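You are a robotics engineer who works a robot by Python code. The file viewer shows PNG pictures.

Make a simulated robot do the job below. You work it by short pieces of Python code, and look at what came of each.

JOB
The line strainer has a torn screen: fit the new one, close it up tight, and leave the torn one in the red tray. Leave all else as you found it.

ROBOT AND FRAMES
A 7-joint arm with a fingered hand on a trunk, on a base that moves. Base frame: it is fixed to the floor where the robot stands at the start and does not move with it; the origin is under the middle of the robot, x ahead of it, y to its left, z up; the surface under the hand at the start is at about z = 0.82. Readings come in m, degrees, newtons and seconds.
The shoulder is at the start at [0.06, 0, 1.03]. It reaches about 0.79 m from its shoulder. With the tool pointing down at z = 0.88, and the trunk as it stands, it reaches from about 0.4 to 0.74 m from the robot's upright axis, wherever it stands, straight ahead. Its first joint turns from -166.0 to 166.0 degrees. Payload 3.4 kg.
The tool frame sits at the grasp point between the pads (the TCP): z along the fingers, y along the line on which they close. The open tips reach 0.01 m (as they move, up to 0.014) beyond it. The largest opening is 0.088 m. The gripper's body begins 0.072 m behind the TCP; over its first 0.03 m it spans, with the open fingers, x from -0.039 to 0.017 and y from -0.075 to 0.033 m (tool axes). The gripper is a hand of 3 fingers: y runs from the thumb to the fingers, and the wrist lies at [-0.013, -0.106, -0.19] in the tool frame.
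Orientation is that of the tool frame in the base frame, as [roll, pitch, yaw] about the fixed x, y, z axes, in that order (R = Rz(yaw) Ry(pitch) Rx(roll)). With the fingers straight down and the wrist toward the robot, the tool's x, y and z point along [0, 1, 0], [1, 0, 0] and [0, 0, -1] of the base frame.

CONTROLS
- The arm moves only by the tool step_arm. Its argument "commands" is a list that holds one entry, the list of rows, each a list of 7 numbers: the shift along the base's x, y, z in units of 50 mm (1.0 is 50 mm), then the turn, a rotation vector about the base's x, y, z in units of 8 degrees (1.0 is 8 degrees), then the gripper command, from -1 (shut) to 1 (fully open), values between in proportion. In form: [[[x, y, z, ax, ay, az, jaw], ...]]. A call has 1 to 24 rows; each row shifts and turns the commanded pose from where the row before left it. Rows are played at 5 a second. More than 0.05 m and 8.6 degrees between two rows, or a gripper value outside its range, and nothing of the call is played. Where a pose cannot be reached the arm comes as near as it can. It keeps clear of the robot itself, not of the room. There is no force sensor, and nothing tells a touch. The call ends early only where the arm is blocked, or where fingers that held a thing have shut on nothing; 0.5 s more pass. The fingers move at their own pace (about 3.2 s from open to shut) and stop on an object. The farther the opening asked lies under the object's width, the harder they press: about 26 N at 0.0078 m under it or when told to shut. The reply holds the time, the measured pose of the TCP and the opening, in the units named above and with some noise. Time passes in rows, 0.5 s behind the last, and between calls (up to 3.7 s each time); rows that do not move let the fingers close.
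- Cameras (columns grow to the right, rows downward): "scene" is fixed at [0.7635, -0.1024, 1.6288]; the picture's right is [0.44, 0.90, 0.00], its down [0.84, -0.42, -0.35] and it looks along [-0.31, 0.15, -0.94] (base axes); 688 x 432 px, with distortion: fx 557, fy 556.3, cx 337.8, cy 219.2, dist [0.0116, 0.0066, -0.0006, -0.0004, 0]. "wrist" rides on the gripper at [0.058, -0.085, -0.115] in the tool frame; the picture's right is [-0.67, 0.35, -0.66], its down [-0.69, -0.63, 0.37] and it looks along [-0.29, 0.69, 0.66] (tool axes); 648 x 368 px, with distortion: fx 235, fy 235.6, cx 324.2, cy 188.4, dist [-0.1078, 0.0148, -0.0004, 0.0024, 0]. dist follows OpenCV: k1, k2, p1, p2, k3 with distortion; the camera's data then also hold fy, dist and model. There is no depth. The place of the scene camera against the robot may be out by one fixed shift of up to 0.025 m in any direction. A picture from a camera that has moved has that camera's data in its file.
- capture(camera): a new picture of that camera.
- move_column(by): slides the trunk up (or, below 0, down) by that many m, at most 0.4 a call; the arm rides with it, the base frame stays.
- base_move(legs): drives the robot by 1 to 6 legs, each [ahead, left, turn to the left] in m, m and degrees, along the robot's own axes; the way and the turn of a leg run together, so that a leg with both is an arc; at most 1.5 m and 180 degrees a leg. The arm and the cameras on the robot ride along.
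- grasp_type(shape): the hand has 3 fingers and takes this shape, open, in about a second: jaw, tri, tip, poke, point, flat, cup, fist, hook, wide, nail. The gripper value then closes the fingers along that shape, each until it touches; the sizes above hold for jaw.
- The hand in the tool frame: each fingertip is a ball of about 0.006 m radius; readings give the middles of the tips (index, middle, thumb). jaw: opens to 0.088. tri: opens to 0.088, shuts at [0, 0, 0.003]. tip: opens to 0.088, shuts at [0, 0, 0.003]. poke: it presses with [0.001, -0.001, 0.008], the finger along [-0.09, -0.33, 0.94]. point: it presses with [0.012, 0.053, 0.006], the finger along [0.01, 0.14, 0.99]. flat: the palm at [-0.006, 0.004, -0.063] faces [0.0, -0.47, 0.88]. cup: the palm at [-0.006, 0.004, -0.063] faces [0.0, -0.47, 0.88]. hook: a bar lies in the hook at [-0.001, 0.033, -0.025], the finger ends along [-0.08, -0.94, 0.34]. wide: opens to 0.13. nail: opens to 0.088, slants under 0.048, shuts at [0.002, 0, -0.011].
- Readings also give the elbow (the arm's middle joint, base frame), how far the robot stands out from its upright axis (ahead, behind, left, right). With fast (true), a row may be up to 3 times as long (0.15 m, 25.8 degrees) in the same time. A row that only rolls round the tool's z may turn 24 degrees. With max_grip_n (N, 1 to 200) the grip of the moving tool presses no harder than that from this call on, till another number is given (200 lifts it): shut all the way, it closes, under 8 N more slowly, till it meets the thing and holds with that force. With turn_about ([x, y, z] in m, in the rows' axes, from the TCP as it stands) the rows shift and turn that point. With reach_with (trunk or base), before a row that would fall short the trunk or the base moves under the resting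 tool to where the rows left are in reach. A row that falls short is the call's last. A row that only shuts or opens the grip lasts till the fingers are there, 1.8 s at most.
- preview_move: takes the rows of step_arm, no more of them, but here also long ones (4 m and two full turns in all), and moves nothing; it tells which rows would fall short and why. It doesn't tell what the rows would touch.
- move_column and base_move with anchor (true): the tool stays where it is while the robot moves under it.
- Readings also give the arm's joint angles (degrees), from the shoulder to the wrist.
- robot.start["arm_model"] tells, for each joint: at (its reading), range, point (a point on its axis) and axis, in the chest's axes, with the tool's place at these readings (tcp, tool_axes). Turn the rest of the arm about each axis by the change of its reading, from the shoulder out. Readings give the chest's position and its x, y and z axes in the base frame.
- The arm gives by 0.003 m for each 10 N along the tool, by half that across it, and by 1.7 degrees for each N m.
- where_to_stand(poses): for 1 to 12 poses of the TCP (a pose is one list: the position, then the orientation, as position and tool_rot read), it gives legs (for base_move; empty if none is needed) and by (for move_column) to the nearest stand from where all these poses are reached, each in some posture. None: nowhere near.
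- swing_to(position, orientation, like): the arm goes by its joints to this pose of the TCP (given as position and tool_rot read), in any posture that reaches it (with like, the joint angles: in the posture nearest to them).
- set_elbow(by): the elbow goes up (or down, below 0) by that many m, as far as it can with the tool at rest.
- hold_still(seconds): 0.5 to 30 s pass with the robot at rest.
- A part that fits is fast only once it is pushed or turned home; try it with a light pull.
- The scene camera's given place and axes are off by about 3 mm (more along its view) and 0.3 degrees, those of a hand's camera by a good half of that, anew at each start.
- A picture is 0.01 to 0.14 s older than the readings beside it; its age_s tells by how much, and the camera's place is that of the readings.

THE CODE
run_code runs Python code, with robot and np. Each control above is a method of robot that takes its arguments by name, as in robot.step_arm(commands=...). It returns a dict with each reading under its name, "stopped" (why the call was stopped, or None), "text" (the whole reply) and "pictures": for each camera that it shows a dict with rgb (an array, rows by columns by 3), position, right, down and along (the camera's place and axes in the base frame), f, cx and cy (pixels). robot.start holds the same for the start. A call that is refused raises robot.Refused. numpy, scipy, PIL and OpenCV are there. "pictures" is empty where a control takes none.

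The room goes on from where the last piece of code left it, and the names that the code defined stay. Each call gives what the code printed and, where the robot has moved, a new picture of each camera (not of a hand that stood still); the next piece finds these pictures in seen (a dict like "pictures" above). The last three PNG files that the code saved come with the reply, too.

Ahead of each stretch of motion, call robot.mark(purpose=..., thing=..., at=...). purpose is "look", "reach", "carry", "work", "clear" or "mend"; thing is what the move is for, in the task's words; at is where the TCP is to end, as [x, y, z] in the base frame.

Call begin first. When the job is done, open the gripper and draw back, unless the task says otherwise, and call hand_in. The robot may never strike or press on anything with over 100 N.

Request:
begin()

```text
The code runs in /workdir/runs/start0.
t: 0.0
position: [0.4234, 0.1918, 1.05]
tool_rot: [-180.0, 0.0, 89.9]
opening: 0.0878
shape: jaw
fingertips: [[0.0042, 0.0494, 0.0019], [-0.0091, 0.0496, 0.0027], [-0.0001, -0.0495, 0.0016]]
joint angles: [-30.9, -6.2, 3.4, 112.1, -27.8, 45.7, 49.0]
elbow: [0.064, 0.0032, 1.2915]
trunk travel left (down, up): [-0.503, 0.087]
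robot x, y, heading: [0.0008, 0.0024, 0.2]
stands out: [0.488, 0.245, 0.269, 0.236]
chest position: [-0.0007, 0.0006, 1.0296]
chest axes: [[1.0, 0.0, 0.0005], [0.0, 1.0, -0.0008], [-0.0005, 0.0008, 1.0]]
at 0 s; pictures: scene, wrist
```

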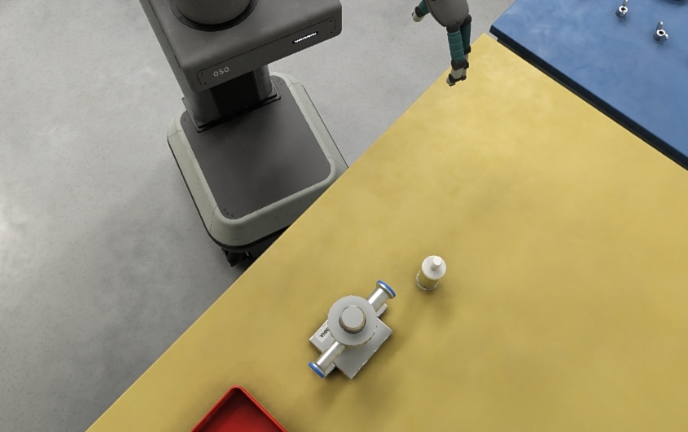

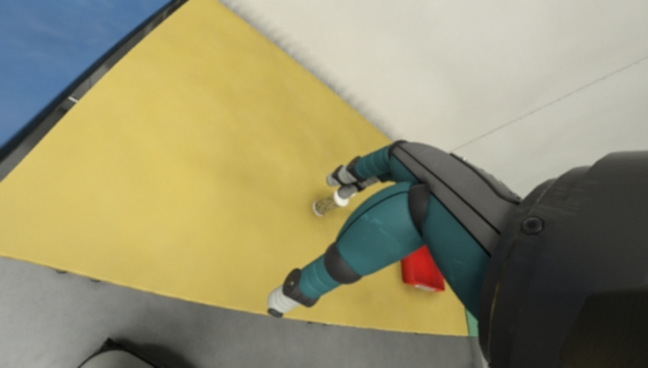

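```python
from PIL import Image
import cv2, json
s=robot.start
for k,v in s.items():
    if k!='pictures': print(k, v)
for c,p in s['pictures'].items():
    print(c,{k:v for k,v in p.items() if k!='rgb'})
im=Image.fromarray(s['pictures']['scene']['rgb'])
im.crop((290,240,470,390)).resize((1260,1050),Image.BICUBIC).save('a.png')
im=Image.fromarray(s['pictures']['wrist']['rgb'])
im.crop((270,130,470,330)).resize((1000,1000),Image.BICUBIC).save('b.png')
```

```text
stopped None
text t: 0.0
position: [0.4234, 0.1918, 1.05]
tool_rot: [-180.0, 0.0, 89.9]
opening: 0.0878
shape: jaw
fingertips: [[0.0042, 0.0494, 0.0019], [-0.0091, 0.0496, 0.0027], [-0.0001, -0.0495, 0.0016]]
joint angles: [-30.9, -6.2, 3.4, 112.1, -27.8, 45.7, 49.0]
elbow: [0.064, 0.0032, 1.2915]
trunk travel left (down, up): [-0.503, 0.087]
robot x, y, heading: [0.0008, 0.0024, 0.2]
stands out: [0.488, 0.245, 0.269, 0.236]
chest position: [-0.0007, 0.0006, 1.0296]
chest axes: [[1.0, 0.0, 0.0005], [0.0, 1.0, -0.0008], [-0.0005, 0.0008, 1.0]]
t 0.0
position [0.4234, 0.1918, 1.05]
tool_rot [-180.0, 0.0, 89.9]
opening 0.0878
shape jaw
fingertips [[0.0042, 0.0494, 0.0019], [-0.0091, 0.0496, 0.0027], [-0.0001, -0.0495, 0.0016]]
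joint angles [-30.9, -6.2, 3.4, 112.1, -27.8, 45.7, 49.0]
elbow [0.064, 0.0032, 1.2915]
trunk travel left (down, up) [-0.503, 0.087]
robot x, y, heading [0.0008, 0.0024, 0.2]
stands out [0.488, 0.245, 0.269, 0.236]
chest position [-0.0007, 0.0006, 1.0296]
chest axes [[1.0, 0.0, 0.0005], [0.0, 1.0, -0.0008], [-0.0005, 0.0008, 1.0]]
arm_model {'at': [-30.87, -6.18, 3.42, 112.1, -27.78, 45.73, 48.96], 'range': [[-164.0, 164.0], [-84.0, 118.0], [-147.0, 147.0], [2.0, 147.0], [-164.0, 164.0], [-115.0, 115.0], [-172.0, 172.0]], 'point': [[0.0605, -0.0007, -0.1532], [0.0606, -0.0008, 0.0003], [0.0534, -0.0052, 0.078], [0.0648, 0.0038, 0.2629], [0.1515, 0.063, 0.2685], [0.3195, 0.1771, 0.2106], [0.3616, 0.1771, 0.1546]], 'axis': [[-0.0005, 0.0008, -1.0], [-0.5131, 0.8583, 0.0009], [-0.0919, -0.0561, 0.9942], [-0.5632, 0.8263, -0.0055], [0.7954, 0.5403, -0.2744], [-0.6026, 0.657, -0.4531], [0.6015, 0.0007, -0.7989]], 'slides': [False, False, False, False, False, False, False], 'tcp': [0.4253, 0.1899, 0.0207], 'tool_axes': [[0.0001, 1.0, 0.0009], [1.0, -0.0001, -0.0005], [-0.0005, 0.0009, -1.0]]}
scene {'position': array([ 0.7635, -0.1024,  1.6288]), 'right': array([0.4442, 0.8959, 0.    ]), 'down': array([ 0.8398, -0.4164, -0.3484]), 'along': array([-0.3122,  0.1548, -0.9373]), 'f': 557.0, 'cx': 337.8, 'cy': 219.2, 'fy': 556.3, 'dist': array([ 0.0116,  0.0066, -0.0006, -0.0004,  0.    ]), 'model': 'radial', 'age_s': 0.078}
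wrist {'position': array([0.3385, 0.2496, 1.1644]), 'right': array([ 0.3483, -0.6689,  0.6567]), 'down': array([-0.6296, -0.6859, -0.3649]), 'along': array([ 0.6946, -0.2863, -0.66  ]), 'f': 235.0, 'cx': 324.2, 'cy': 188.4, 'fy': 235.6, 'dist': array([-0.1078,  0.0148, -0.0004,  0.0024,  0.    ]), 'model': 'radial', 'age_s': 0.04}
at 0 s; pictures: a.png, b.png
```

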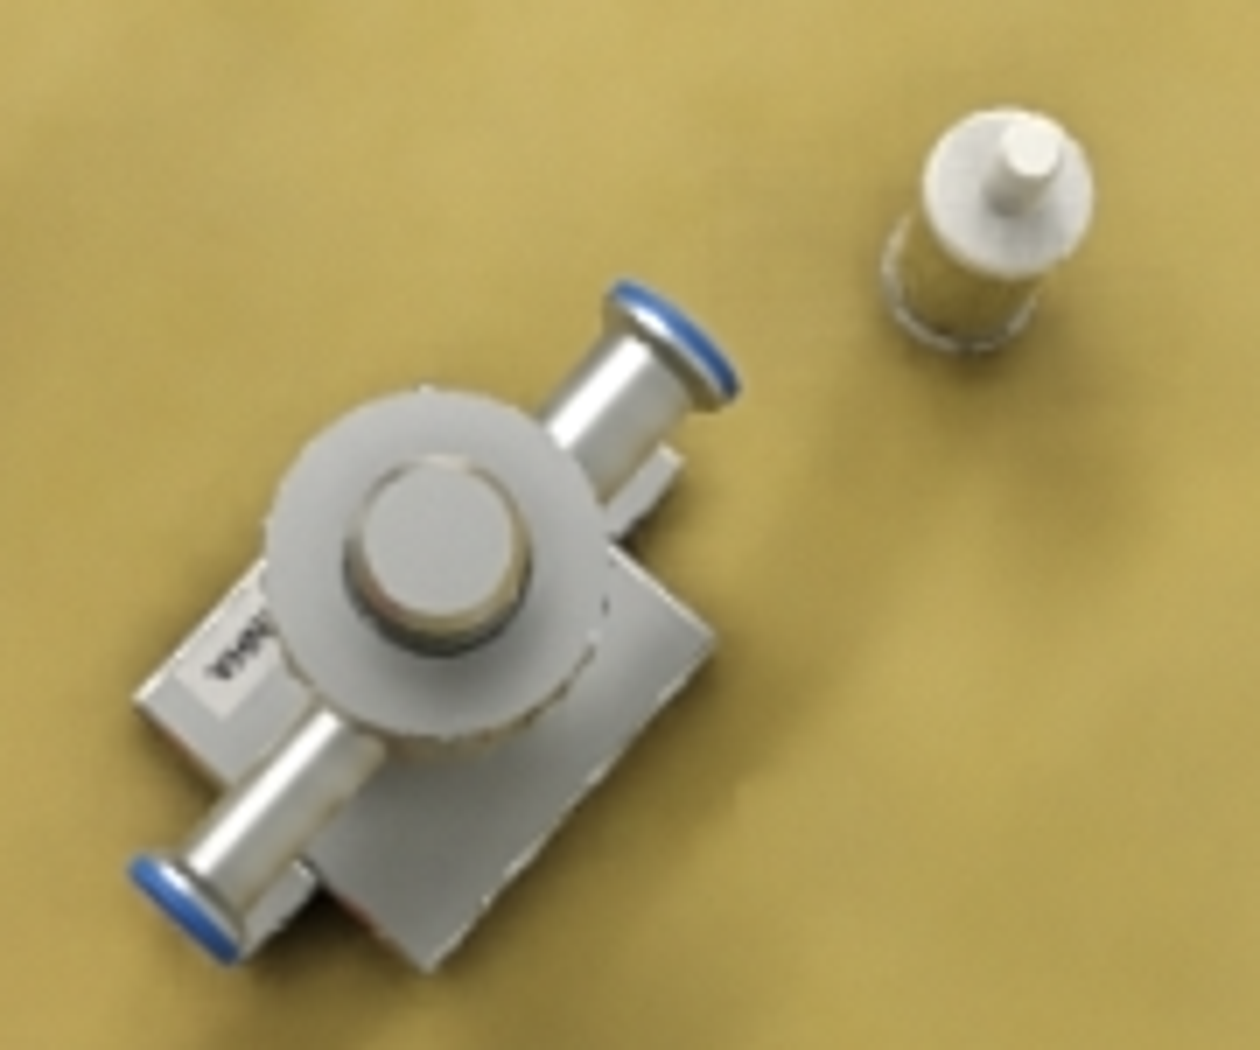

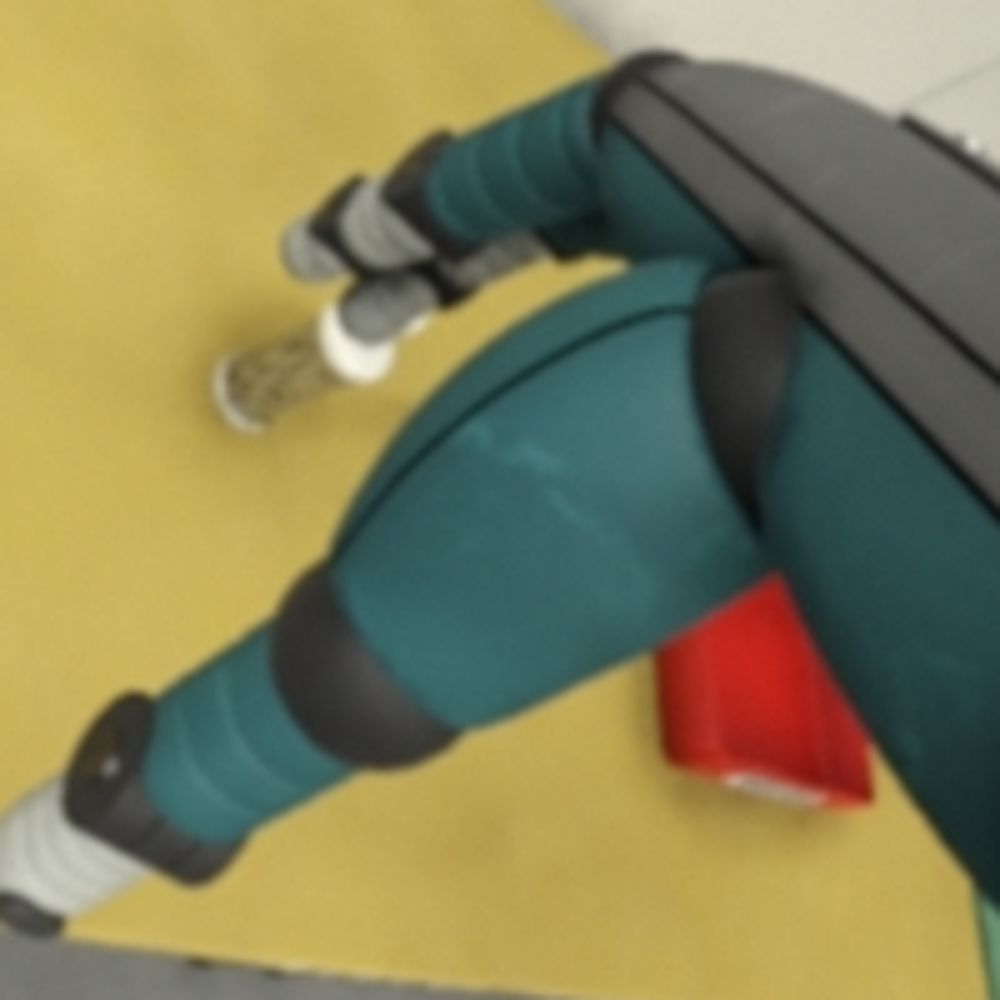

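```python
from scipy.spatial.transform import Rotation as Rot
def K(p): return np.array([[p['f'],0,p['cx']],[0,p.get('fy',p['f']),p['cy']],[0,0,1.]])
def Rc(p):
    M=np.array([p['right'],p['down'],p['along']],float)
    u,_,vt=np.linalg.svd(M); return u@vt
def ray(p,uv):
    x=cv2.undistortPointsIter(np.array([[uv]],float),K(p),np.array(p['dist'],float),None,None,(3,100,1e-10))[0,0]
    d=Rc(p).T@np.array([x[0],x[1],1]); return d/np.linalg.norm(d)
def onz(p,uv,z):
    d=ray(p,uv); o=np.array(p['position']); return o+d*(z-o[2])/d[2]
def proj(p,P):
    P=np.atleast_2d(np.array(P,float)); X=(P-np.array(p['position']))@Rc(p).T
    return cv2.projectPoints(X,np.zeros(3),np.zeros(3),K(p),np.array(p['dist'],float))[0][:,0]
def tri(obs):
    A=np.zeros((3,3));b=np.zeros(3)
    for p,uv in obs:
        d=ray(p,uv);M=np.eye(3)-np.outer(d,d);A+=M;b+=M@np.array(p['position'])
    X=np.linalg.solve(A,b)
    return X,[np.round(proj(p,X)[0]-uv,1) for p,uv in obs]
def avg(cam,n=6):
    ps=[robot.capture(camera=cam)['pictures'][cam] for _ in range(n)]
    q=dict(ps[-1]); q['rgb']=np.mean([p['rgb'].astype(float) for p in ps],0).round().astype(np.uint8)
    for k in('position','right','down','along'): q[k]=np.mean([p[k] for p in ps],0)
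    return q
def crop(p,box,sc,name,pts=None,gamma=1):
    x0,y0,x1,y1=box
    a=p['rgb'][y0:y1,x0:x1]
    if gamma!=1: a=(255*(a/255.)**gamma).astype(np.uint8)
    a=cv2.resize(a,None,fx=sc,fy=sc,interpolation=cv2.INTER_CUBIC)
    a=np.ascontiguousarray(a)
    st=10 if sc>=5 else (20 if sc>=3 else 50)
    for x in range((x0//st+1)*st,x1,st):
        X=int((x-x0+.5)*sc); cv2.line(a,(X,0),(X,8),(0,0,0),1); cv2.putText(a,str(x),(X-12,20),0,.4,(0,0,0),1)
    for y in range((y0//st+1)*st,y1,st):
        Y=int((y-y0+.5)*sc); cv2.line(a,(0,Y),(8,Y),(0,0,0),1); cv2.putText(a,str(y),(10,Y+4),0,.4,(0,0,0),1)
    if pts is not None:
        for u,v in proj(p,pts):
            if abs(u)<3000 and abs(v)<3000: cv2.circle(a,(int((u-x0+.5)*sc),int((v-y0+.5)*sc)),1,(255,0,255),-1)
    Image.fromarray(a).save(name)
def circ(c,r,n=60):
    t=np.linspace(0,2*np.pi,n,endpoint=False); return np.c_[c[0]+r*np.cos(t),c[1]+r*np.sin(t),np.full(n,c[2])]
S0=avg('scene',8); W0=avg('wrist',8)
print(robot.capture(camera='scene')['text'])
crop(S0,(300,270,405,385),10,'a.png')
crop(S0,(405,245,460,300),16,'b.png')
crop(W0,(300,170,370,230),14,'c.png')
for n,uv in dict(scr_base=(427,278.5),c1=(308.5,339.3),c2=(351,378.3),c3=(392,330.5),tray=(237,387),edge1=(85,431),edge2=(484,34)).items(): print(n,onz(S0,uv,.82))
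print(onz(W0,(319.5,207),.82))
```

```text
taken
scr_base [0.63774269 0.10829855 0.82      ]
c1 [ 0.64027749 -0.08816796  0.82      ]
c2 [ 0.71547345 -0.05793951  0.82      ]
c3 [0.68241986 0.02502699 0.82      ]
tray [ 0.65533364 -0.20525822  0.82      ]
edge1 [ 0.61649632 -0.41071134  0.82      ]
edge2 [0.29630551 0.41699899 0.82      ]
[0.65141581 0.08911043 0.82      ]
at 0 s; pictures: a.png, b.png, c.png
```

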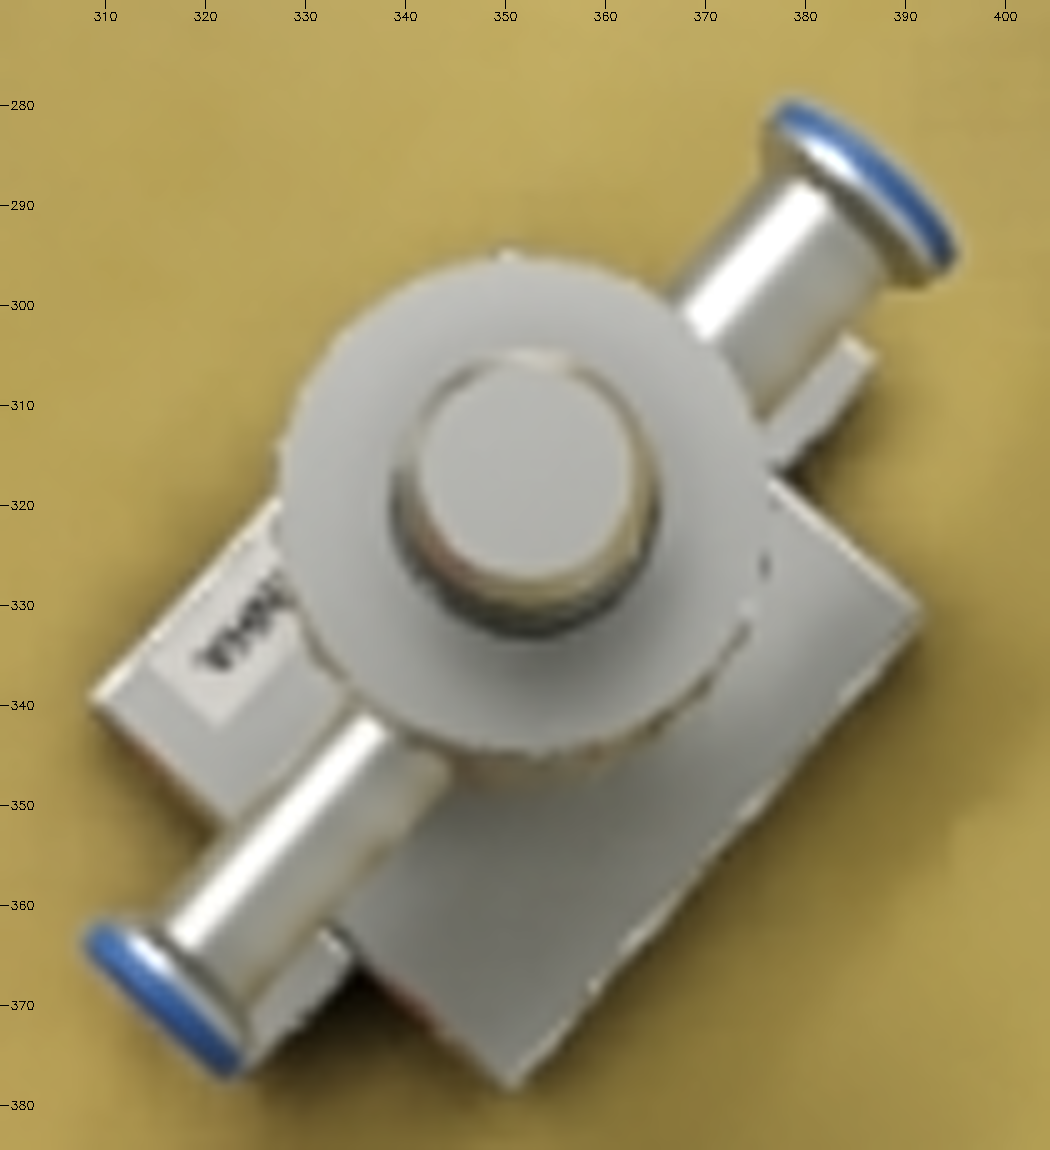

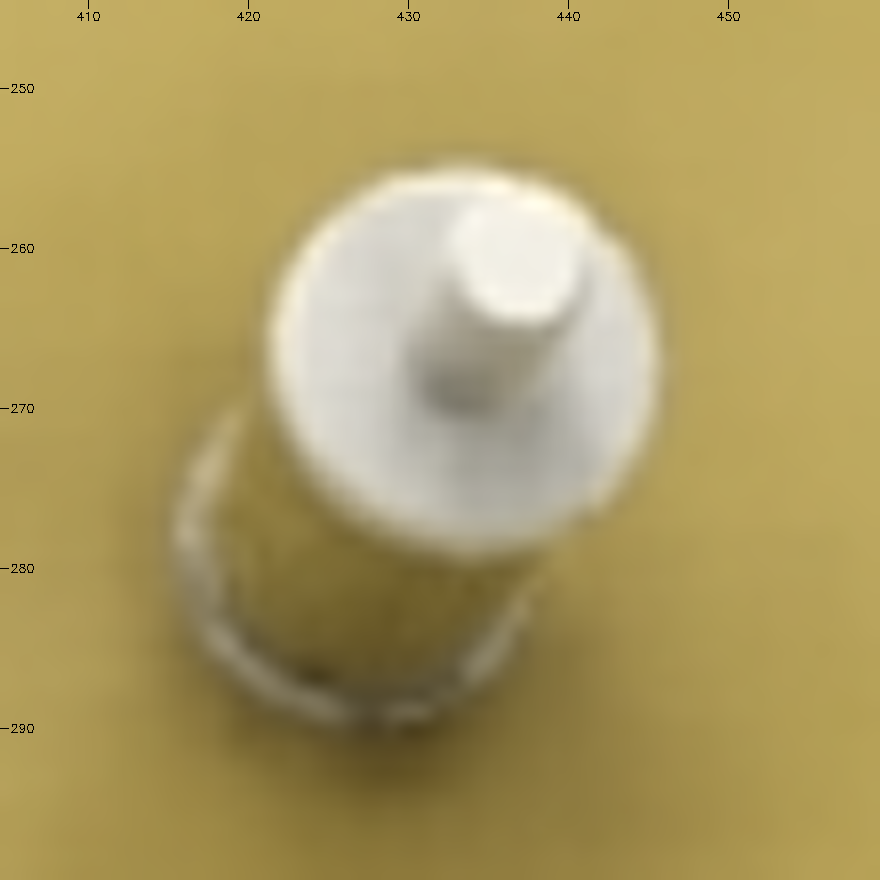

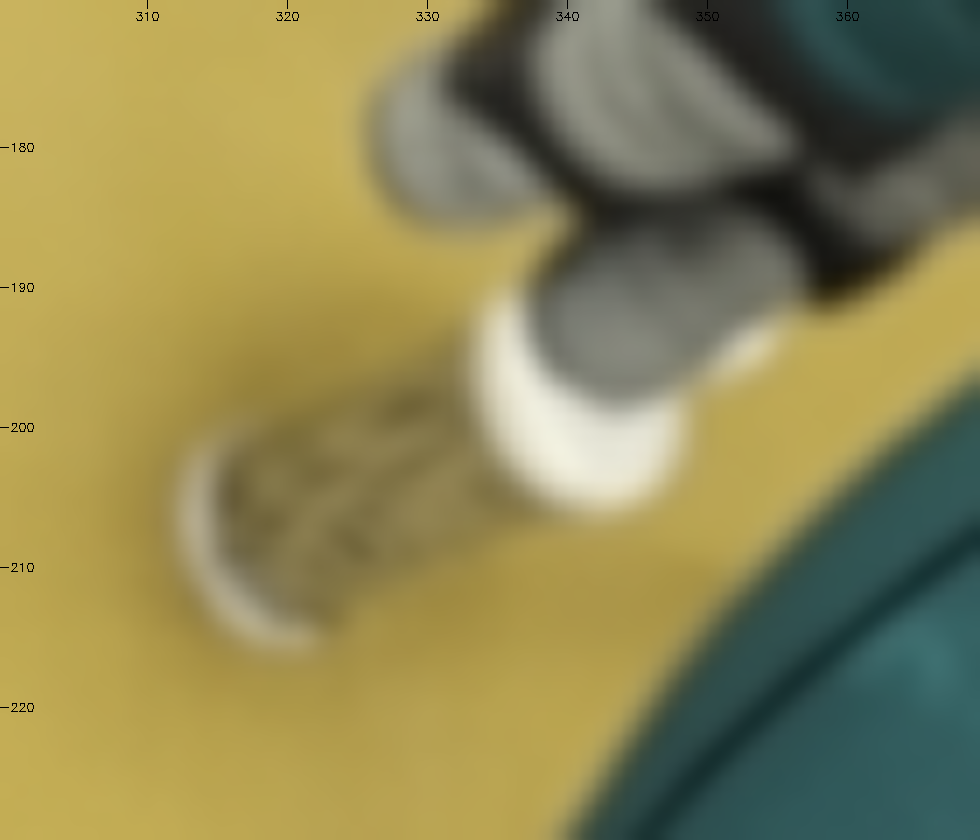

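```python
def RT(r): return Rot.from_euler('xyz',r['tool_rot'],degrees=True).as_matrix()
def tips(r): return np.array(r['position'])+np.array(r['fingertips'])@RT(r).T
T=tips(s);print(T, proj(S0,T), proj(W0,T))
crop(S0,(400,0,500,100),10,'a.png',T)
crop(W0,(250,150,400,330),6,'b.png',T)
crop(S0,(170,360,310,432),7,'c.png')
```

```text
[[0.47280726 0.19591377 1.0481    ]
 [0.47298404 0.18261345 1.0473    ]
 [0.3738999  0.19178639 1.0484    ]] [[450.87536359  83.43084401]
 [441.37948617  88.0670632 ]
 [408.7928518   25.21123023]] [[332.20370362 181.68105923]
 [342.44995566 193.38123939]
 [275.75650086 303.95837558]]
at 0 s; pictures: a.png, b.png, c.png
```

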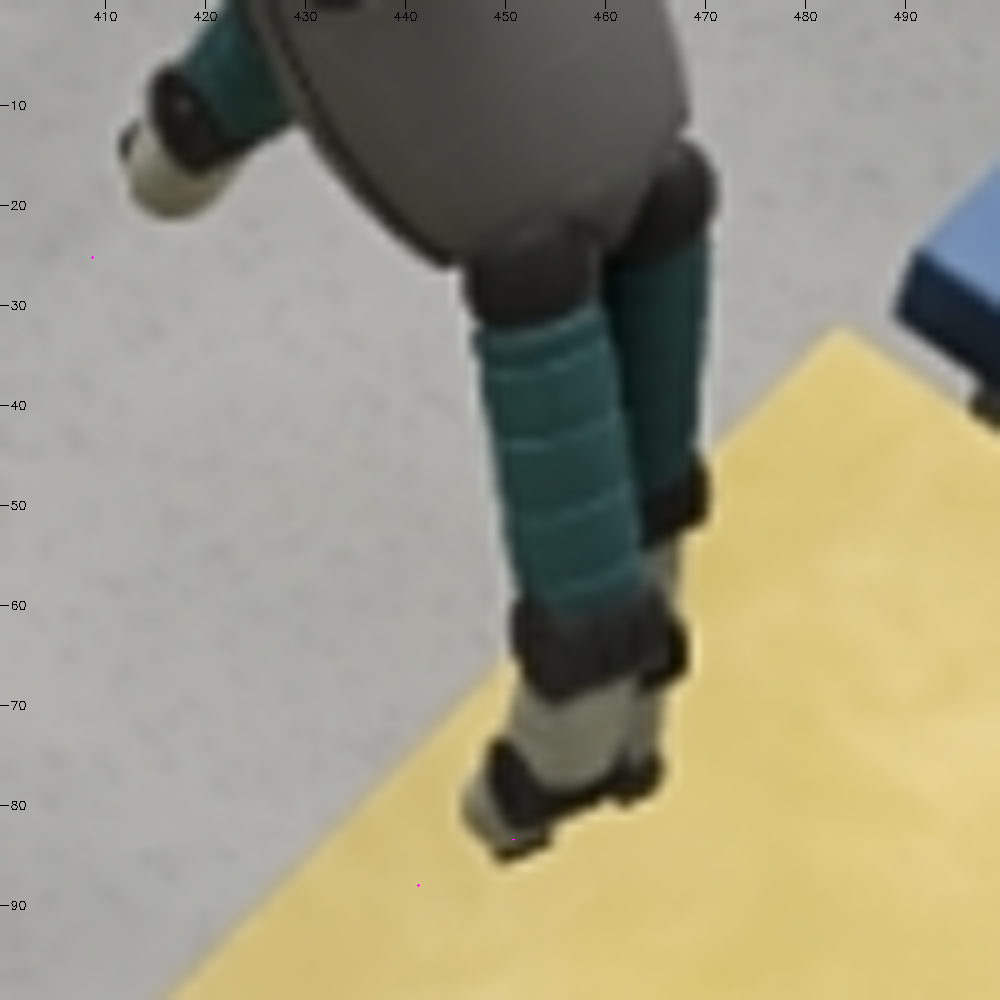

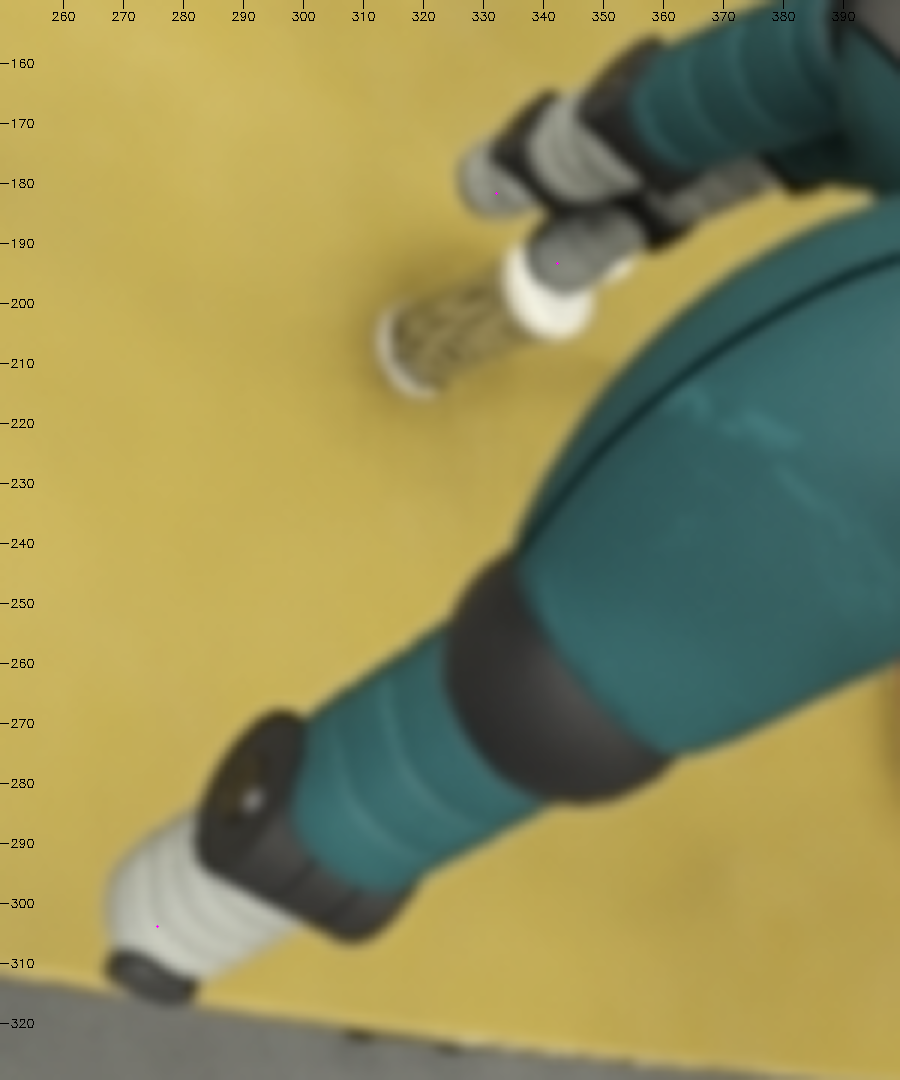

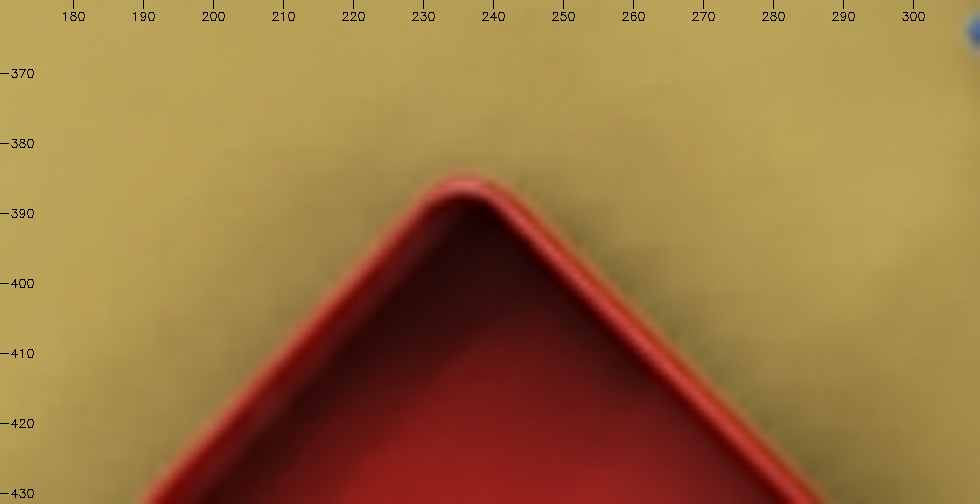

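```python
from scipy.optimize import least_squares
def sh(p,d):
    q=dict(p); q['position']=np.array(p['position'])+d; return q
def res(x):
    S=sh(S0,x[:3]); r=[]
    r+=list((proj(S,T)-np.array([[460.3,75.8],[450.7,80.3],[416.6,16.3]])).ravel())
    B=[x[3],x[4],x[5]+.002];Tp=[x[3],x[4],x[6]];St=[x[3],x[4],x[7]]
    r+=list(2*(proj(S,[B,Tp,St])-np.array([[426.8,278.3],[433.6,266.6],[436.8,260.7]])).ravel())
    r+=list(2*(proj(W0,[B,Tp])-np.array([[319.3,207.7],[341.2,197.7]])).ravel())
    r.append((x[5]-.82)/.005)
    r+=list(x[:3]/.02)
    return np.array(r)
o=least_squares(res,[0,0,0,.65,.09,.82,.87,.9]);print(o.x.round(4),o.fun.round(1))
S=sh(S0,o.x[:3])
for z in (.82,.83,.84):
    cs=[onz(S,uv,z) for uv in [(308.5,339.3),(351,378.3),(392,330.5)]]
    print(z,np.round(cs,4),(cs[0]+cs[2])/2,np.linalg.norm(cs[0]-cs[1]),np.linalg.norm(cs[2]-cs[1]))
for z in (.86,.88,.90,.92,.94,.96,.98):
    print(z,'cap',onz(S,(352,319.7),z).round(4),np.linalg.norm(onz(S,(327.5,319.7),z)-onz(S,(376.7,319.7),z)).round(4),'knob',onz(S,(352,316.5),z).round(4),np.linalg.norm(onz(S,(339.5,317),z)-onz(S,(365,317),z)).round(4),'pipe',((onz(S,(386.5,287.5),z)+onz(S,(315.5,369.7),z))/2).round(4))
for uv in [(236,385),(190,431),(287,431)]: print(onz(S,uv,.845))
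for uv in [(85,431),(483,33)]: print(onz(S,uv,.82))
```

```text
[ 0.0011 -0.0112 -0.0083  0.6408  0.0924  0.8267  0.8917  0.9197] [-0.5 -0.5 -0.5 -0.4  0.4  0.6 -0.3 -0.2  0.   0.   0.6  0.3 -0.   0.9
 -0.1 -0.2  1.3  0.1 -0.6 -0.4]
0.82 [[ 0.6426 -0.0996  0.82  ]
 [ 0.717  -0.0696  0.82  ]
 [ 0.6843  0.0125  0.82  ]] [ 0.66347392 -0.04354261  0.82      ] 0.08021629873260652 0.08839582929308451
0.83 [[ 0.6441 -0.0997  0.83  ]
 [ 0.7176 -0.0702  0.83  ]
 [ 0.6853  0.0109  0.83  ]] [ 0.66473692 -0.04441835  0.83      ] 0.07921426641970959 0.0872916213119577
0.84 [[ 0.6457 -0.0999  0.84  ]
 [ 0.7182 -0.0707  0.84  ]
 [ 0.6863  0.0093  0.84  ]] [ 0.66599992 -0.04529409  0.84      ] 0.07821223410681255 0.0861874133308309
0.86 cap [ 0.6512 -0.0358  0.86  ] 0.0671 knob [ 0.6473 -0.0338  0.86  ] 0.0349 pipe [ 0.6606 -0.0407  0.86  ]
0.88 cap [ 0.6542 -0.0378  0.88  ] 0.0654 knob [ 0.6504 -0.0359  0.88  ] 0.0339 pipe [ 0.6634 -0.0426  0.88  ]
0.9 cap [ 0.6572 -0.0399  0.9   ] 0.0636 knob [ 0.6535 -0.038   0.9   ] 0.033 pipe [ 0.6661 -0.0445  0.9   ]
0.92 cap [ 0.6601 -0.0419  0.92  ] 0.0619 knob [ 0.6565 -0.0401  0.92  ] 0.0321 pipe [ 0.6688 -0.0464  0.92  ]
0.94 cap [ 0.6631 -0.044   0.94  ] 0.0601 knob [ 0.6596 -0.0422  0.94  ] 0.0312 pipe [ 0.6716 -0.0484  0.94  ]
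0.96 cap [ 0.6661 -0.046   0.96  ] 0.0583 knob [ 0.6627 -0.0443  0.96  ] 0.0303 pipe [ 0.6743 -0.0503  0.96  ]
0.98 cap [ 0.6691 -0.0481  0.98  ] 0.0566 knob [ 0.6658 -0.0464  0.98  ] 0.0294 pipe [ 0.677  -0.0522  0.98  ]
[ 0.6579008  -0.21248084  0.845     ]
[ 0.6843363  -0.28797502  0.845     ]
[ 0.74045395 -0.17531755  0.845     ]
[ 0.61907985 -0.41880958  0.82      ]
[0.29956658 0.39999523 0.82      ]
at 0 s; pictures: none, as the robot has not moved
```

```python
p0=np.array(s['position'])
def pv(target,sign,step=15,n=20):
    rows=[list((np.array(target)-p0)/.05)+[0,0,0,1]]+[[0,0,0,0,0,sign*step/8,1]]*n
    r=robot.preview_move(commands=[[list(map(float,x)) for x in rows]])
    return r
r=pv([.665,-.044,.94],1);print(r)
r=pv([.665,-.044,.94],-1);print(r['text'])
for d in (.55,.50,.47):
  for z in (.94,.87):
    for sg in (1,-1):
        print(d,z,sg,pv([d,0,z],sg)['text'][:420])
```

```text
{'stopped': None, 'text': 'would fall short: row 5, 6, 7, 8, 9, 10, 11, 12, 13, 14, 15, 16, 17, 18, 19, 20 (row 5: the arm is stretched; short by 0.002 m and 8.0 degrees; another posture of the arm reaches the last pose; with reach_with the robot looks for a place from which the rows are in reach)\nfingertips at the last pose, as now bent (base frame): [[0.695, -0.085, 0.938], [0.684, -0.093, 0.937], [0.641, -0.002, 0.939]]', 'would fall short': 'row 5, 6, 7, 8, 9, 10, 11, 12, 13, 14, 15, 16, 17, 18, 19, 20 (row 5: the arm is stretched; short by 0.002 m and 8.0 degrees; another posture of the arm reaches the last pose; with reach_with the robot looks for a place from which the rows are in reach)', 'fingertips at the last pose, as now bent (base frame)': [[0.695, -0.085, 0.938], [0.684, -0.093, 0.937], [0.641, -0.002, 0.939]], 'pictures': {}}
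would fall short: row 7, 8, 9, 10, 11, 12, 13, 14, 15, 16, 17, 18, 19, 20, 21 (row 7: the arm is stretched; short by 0.003 m and 16.0 degrees; no clear posture reaches the last pose from here; it does with the base 0.1 m ahead and 0.0 to the left; it does with the tool turned by [8.0, -29.0, 0.0] degrees about the base axes; with reach_with the robot looks for a place from which the rows are in reach)
fingertips at the last pose, as now bent (base frame): [[0.687, 0.0, 0.938], [0.699, -0.006, 0.937], [0.641, -0.088, 0.939]]
0.55 0.94 1 would fall short: row 10, 11, 12, 13, 14, 15, 16, 17, 18, 19, 20, 21 (row 10: joint 6 at its end (1 is at the shoulder); short by 0.001 m and 11.0 degrees; another posture of the arm reaches the last pose; with reach_with the robot looks for a place from which the rows are in reach)
fingertips at the last pose, as now bent (base frame): [[0.58, -0.041, 0.938], [0.569, -0.049, 0.937], [0.526, 0.042, 0.939]]
0.55 0.94 -1 would fall short: row 11, 12, 13, 14, 15, 16, 17, 18, 19, 20, 21 (row 11: joint 6 at its end (1 is at the shoulder); short by 0.002 m and 15.0 degrees; another posture of the arm reaches the last pose; with reach_with the robot looks for a place from which the rows are in reach)
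fingertips at the last pose, as now bent (base frame): [[0.572, 0.044, 0.938], [0.584, 0.038, 0.937], [0.526, -0.044, 0.939]]
0.55 0.87 1 would fall short: row 10, 11, 12, 13, 14, 15, 16, 17, 18, 19, 20, 21 (row 10: joint 6 at its end (1 is at the shoulder); short by 0.002 m and 3.0 degrees; another posture of the arm reaches the last pose; with reach_with the robot looks for a place from which the rows are in reach)
fingertips at the last pose, as now bent (base frame): [[0.58, -0.041, 0.868], [0.569, -0.049, 0.867], [0.526, 0.042, 0.869]]
0.55 0.87 -1 would fall short: row 11, 12, 13, 14, 15, 16, 17, 18, 19, 20, 21 (row 11: joint 6 at its end (1 is at the shoulder); short by 0.002 m and 4.0 degrees; another posture of the arm reaches the last pose; with reach_with the robot looks for a place from which the rows are in reach)
fingertips at the last pose, as now bent (base frame): [[0.572, 0.044, 0.868], [0.584, 0.038, 0.867], [0.526, -0.044, 0.869]]
0.5 0.94 1 would fall short: row 13, 14, 15, 16, 17, 18, 19, 20, 21 (row 13: joint 6 at its end (1 is at the shoulder); short by 0.003 m and 14.0 degrees; another posture of the arm reaches the last pose; with reach_with the robot looks for a place from which the rows are in reach)
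fingertips at the last pose, as now bent (base frame): [[0.53, -0.041, 0.938], [0.519, -0.049, 0.937], [0.476, 0.042, 0.939]]
0.5 0.94 -1 would fall short: row 13, 14, 15, 16, 17, 18, 19, 20, 21 (row 13: joint 6 at its end (1 is at the shoulder); short by 0.002 m and 12.0 degrees; another posture of the arm reaches the last pose; with reach_with the robot looks for a place from which the rows are in reach)
fingertips at the last pose, as now bent (base frame): [[0.522, 0.044, 0.938], [0.534, 0.038, 0.937], [0.476, -0.044, 0.939]]
0.5 0.87 1 would fall short: row 15, 16, 17, 18, 19, 20, 21 (row 15: joint 6, 7 at its end (1 is at the shoulder); short by 0.002 m and 12.0 degrees; another posture of the arm reaches the last pose; with reach_with the robot looks for a place from which the rows are in reach)
fingertips at the last pose, as now bent (base frame): [[0.53, -0.041, 0.868], [0.519, -0.049, 0.867], [0.476, 0.042, 0.869]]
0.5 0.87 -1 would fall short: row 14, 15, 16, 17, 18, 19, 20, 21 (row 14: joint 6, 7 at its end (1 is at the shoulder); short by 0.001 m and 3.0 degrees; another posture of the arm reaches the last pose; with reach_with the robot looks for a place from which the rows are in reach)
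fingertips at the last pose, as now bent (base frame): [[0.522, 0.044, 0.868], [0.534, 0.038, 0.867], [0.476, -0.044, 0.869]]
0.47 0.94 1 would fall short: row 15, 16, 17, 18, 19, 20, 21 (row 15: joint 6, 7 at its end (1 is at the shoulder); short by 0.002 m and 12.0 degrees; another posture of the arm reaches the last pose; with reach_with the robot looks for a place from which the rows are in reach)
fingertips at the last pose, as now bent (base frame): [[0.5, -0.041, 0.938], [0.489, -0.049, 0.937], [0.446, 0.042, 0.939]]
0.47 0.94 -1 would fall short: row 14, 15, 16, 17, 18, 19, 20, 21 (row 14: joint 6, 7 at its end (1 is at the shoulder); short by 0.001 m and 4.0 degrees; another posture of the arm reaches the last pose; with reach_with the robot looks for a place from which the rows are in reach)
fingertips at the last pose, as now bent (base frame): [[0.492, 0.044, 0.938], [0.504, 0.038, 0.937], [0.446, -0.044, 0.939]]
0.47 0.87 1 would fall short: row 16, 17, 18, 19, 20, 21 (row 16: joint 6, 7 at its end (1 is at the shoulder); short by 0.001 m and 15.0 degrees; another posture of the arm reaches the last pose; with reach_with the robot looks for a place from which the rows are in reach)
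fingertips at the last pose, as now bent (base frame): [[0.5, -0.041, 0.868], [0.489, -0.049, 0.867], [0.446, 0.042, 0.869]]
0.47 0.87 -1 would fall short: row 15, 16, 17, 18, 19, 20, 21 (row 15: joint 6, 7 at its end (1 is at the shoulder); short by 0.001 m and 6.0 degrees; another posture of the arm reaches the last pose; with reach_with the robot looks for a place from which the rows are in reach)
fingertips at the last pose, as now bent (base frame): [[0.492, 0.044, 0.868], [0.504, 0.038, 0.867], [0.446, -0.044, 0.869]]
at 0 s; pictures: scene, wrist
```

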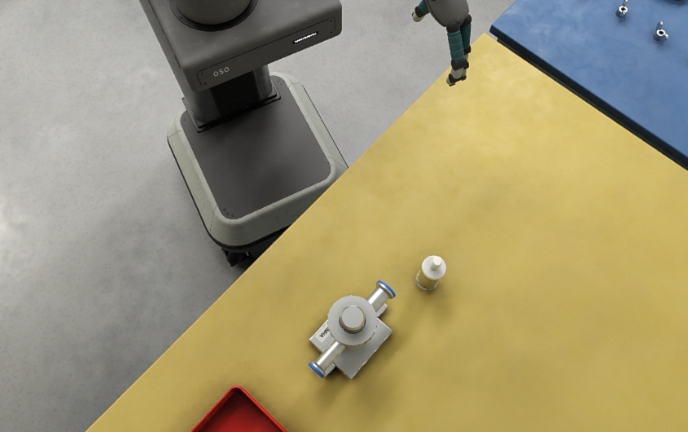

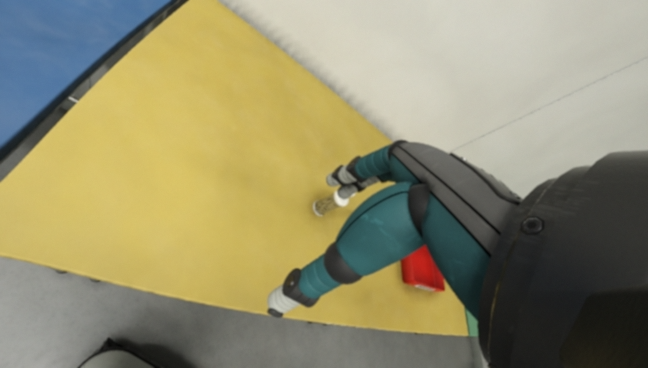

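```python
robot.mark(purpose="reach",thing="line strainer's cap",at=[0.506,0.098,1.05])
r=robot.base_move(legs=[[0.135,-0.265,21]])
print(r['text'])
S1=avg('scene',6);W1=avg('wrist',6);r1=r
crop(W1,(0,0,648,368),2,'a.png')
```

```text
t: 2.3
position: [0.5067, 0.0993, 1.0494]
tool_rot: [179.9, 0.2, 111.1]
opening: 0.0878
shape: jaw
fingertips: [[0.0042, 0.0494, 0.0019], [-0.0091, 0.0496, 0.0027], [-0.0001, -0.0495, 0.0016]]
joint angles: [-30.9, -6.2, 3.5, 112.2, -27.9, 45.7, 49.1]
elbow: [0.237, -0.2061, 1.2931]
trunk travel left (down, up): [-0.503, 0.087]
robot x, y, heading: [0.1799, -0.2327, 20.7]
stands out: [0.488, 0.247, 0.273, 0.28]
chest position: [0.179, -0.2308, 1.0295]
chest axes: [[0.9335, 0.3585, 0.0005], [-0.3585, 0.9335, -0.0006], [-0.0007, 0.0004, 1.0]]
at 2 s; pictures: scene, wrist, a.png
```

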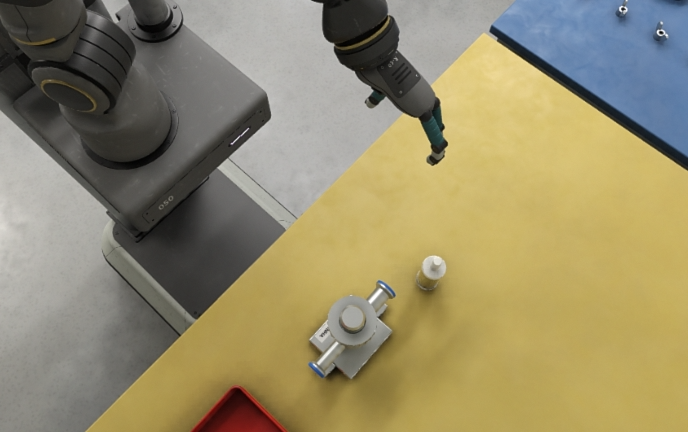

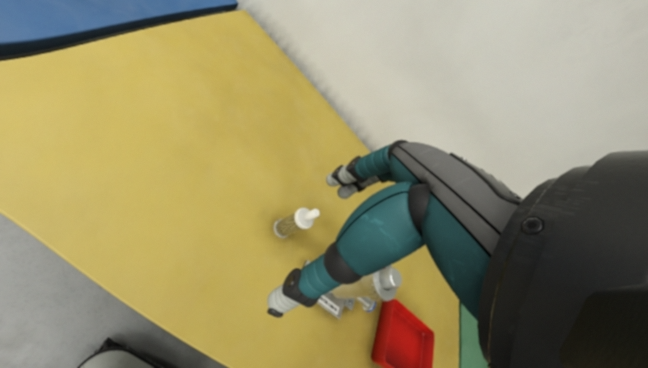

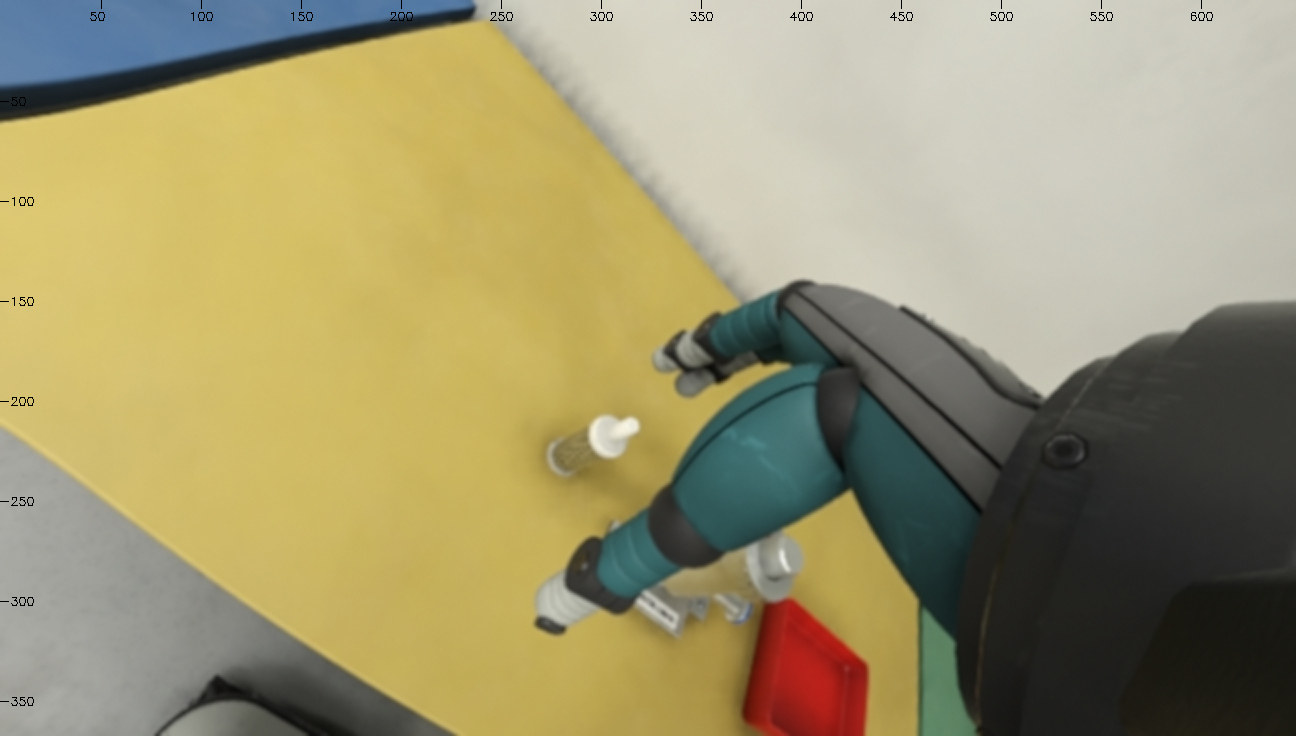

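```python
crop(W1,(265,198,330,248),14,'a.png')
crop(W1,(300,250,445,368),8,'b.png')
crop(S1,(355,80,460,175),10,'c.png',tips(r1)-o.x[:3])
```

```text
at 2 s; pictures: a.png, b.png, c.png
```

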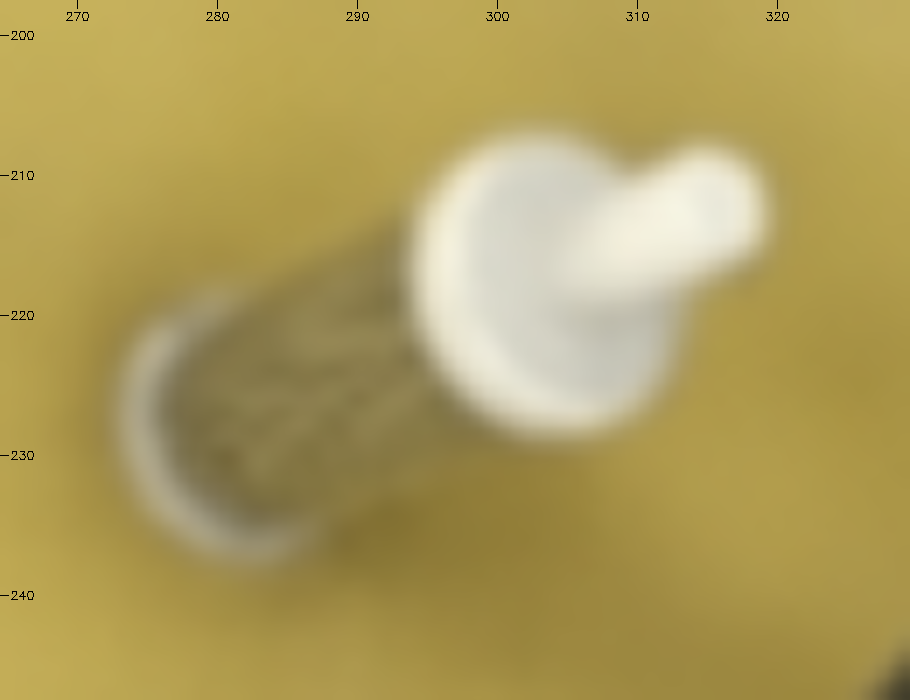

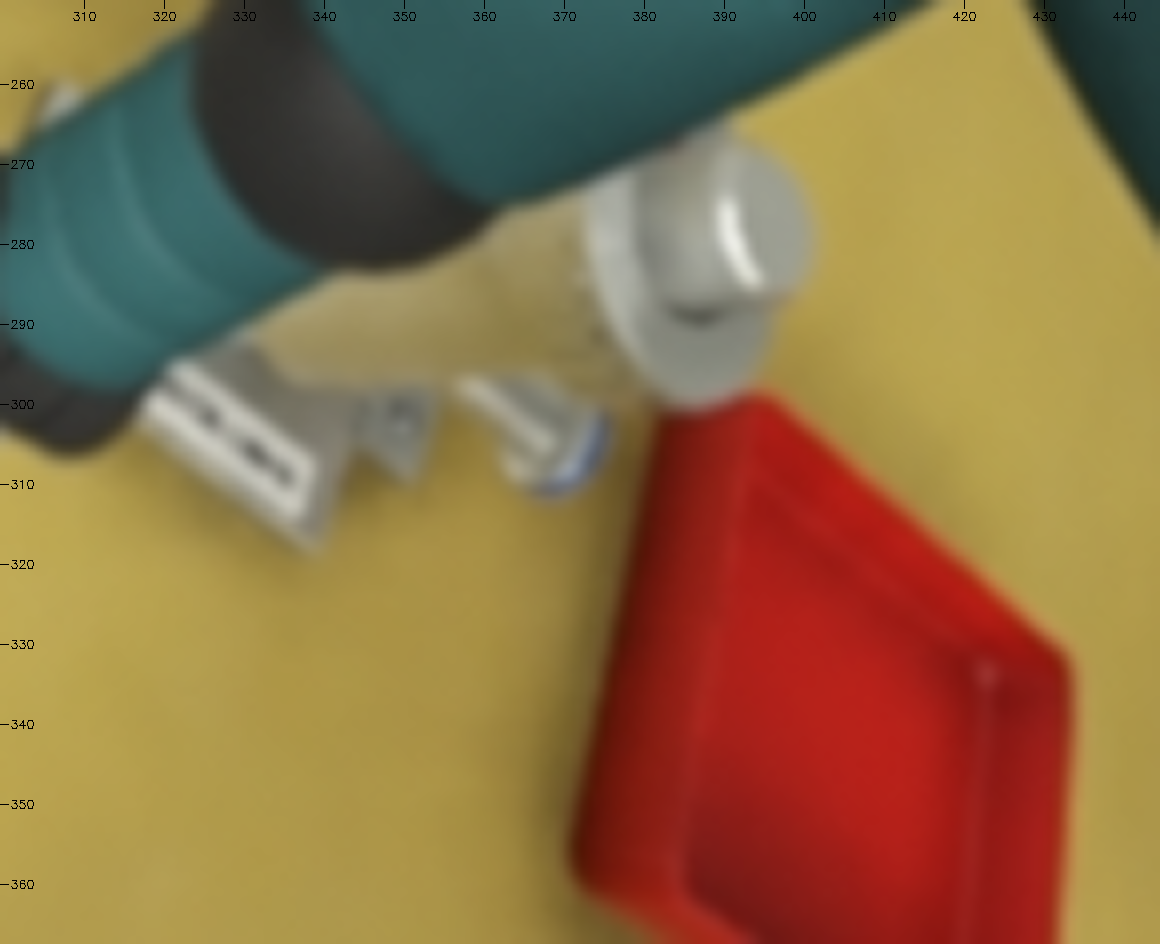

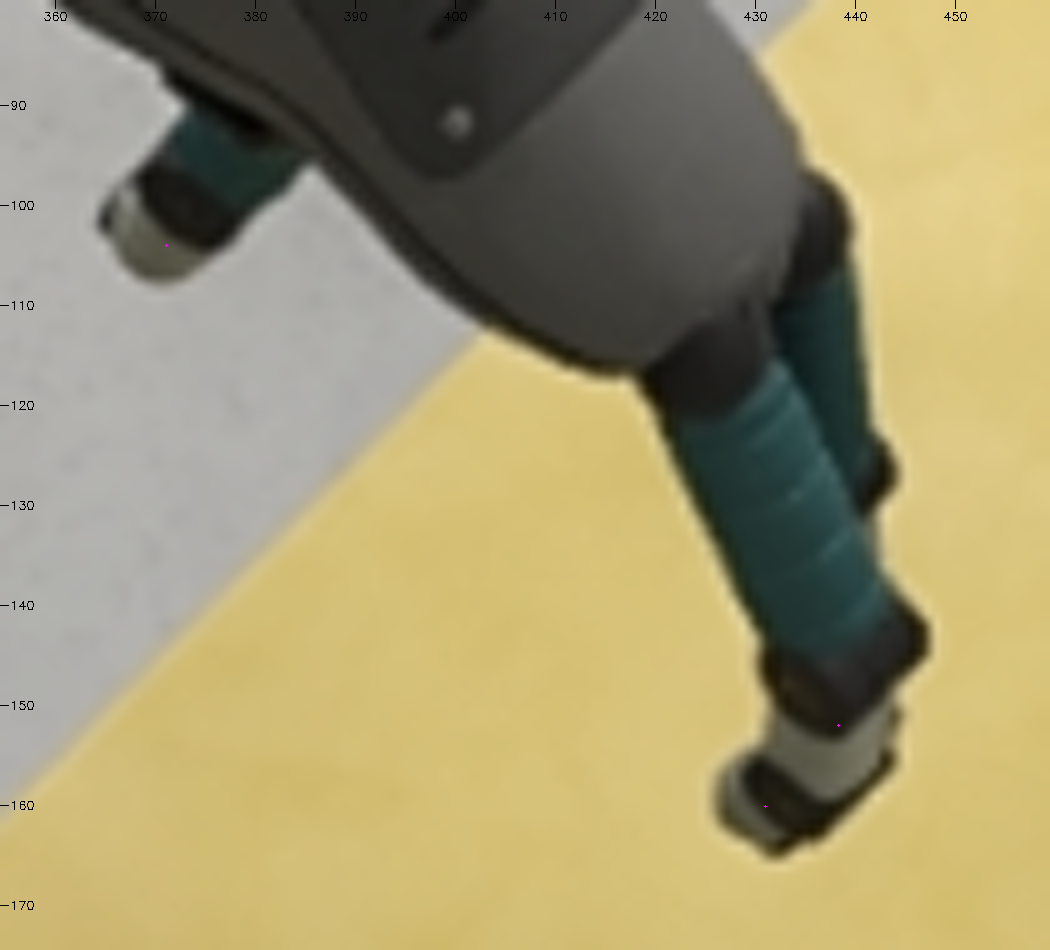

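```python
print('knob',tri([(S,(352,316.5)),(W1,(395.5,276.5))]))
print('cap',tri([(S,(352,319.7)),(W1,(384.3,280))]))
print('stem',tri([(S,(436.8,260.7)),(W1,(315.7,212))]))
print('scr top',tri([(S,(433.6,266.6)),(W1,(304.7,217.3))]))
print('scr base',tri([(S,(426.8,278.3)),(W1,(281.3,228))]))
print('plate corner',tri([(S,(308.5,339.3)),(W1,(339,318.5))]))
print('blue',tri([(S,(315.5,369.7)),(W1,(369.5,305))]))
print('tray corner',tri([(S,(236,385.5)),(W1,(385,360))]))
for uv in [(385,360),(395,299),(433,332)]: print(onz(W1,uv,.85))
```

```text
knob (array([ 0.66505057, -0.04389168,  0.96941021]), [array([1.4, 0.2]), array([0.2, 1.2])])
cap (array([ 0.66458444, -0.04480063,  0.94929781]), [array([0.1, 0. ]), array([0. , 0.1])])
stem (array([0.64094568, 0.09259945, 0.92096356]), [array([ 0.6, -0.1]), array([0.1, 0.6])])
scr top (array([0.64142783, 0.09245724, 0.89398796]), [array([ 0.5, -0.1]), array([0.1, 0.5])])
scr base (array([0.64114843, 0.09317715, 0.82806677]), [array([ 0.4, -0. ]), array([0. , 0.3])])
plate corner (array([ 0.64486311, -0.09884517,  0.83006317]), [array([0.8, 0.2]), array([0.1, 0.7])])
blue (array([ 0.6899282 , -0.10860359,  0.86867373]), [array([0.4, 0.1]), array([0. , 0.3])])
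tray corner (array([ 0.66108551, -0.21025525,  0.8590208 ]), [array([0.7, 0.2]), array([0.1, 0.6])])
[ 0.66915874 -0.21923631  0.85      ]
[ 0.78374115 -0.17240255  0.85      ]
[ 0.84776677 -0.33106183  0.85      ]
at 2 s; pictures: none, as the robot has not moved
```

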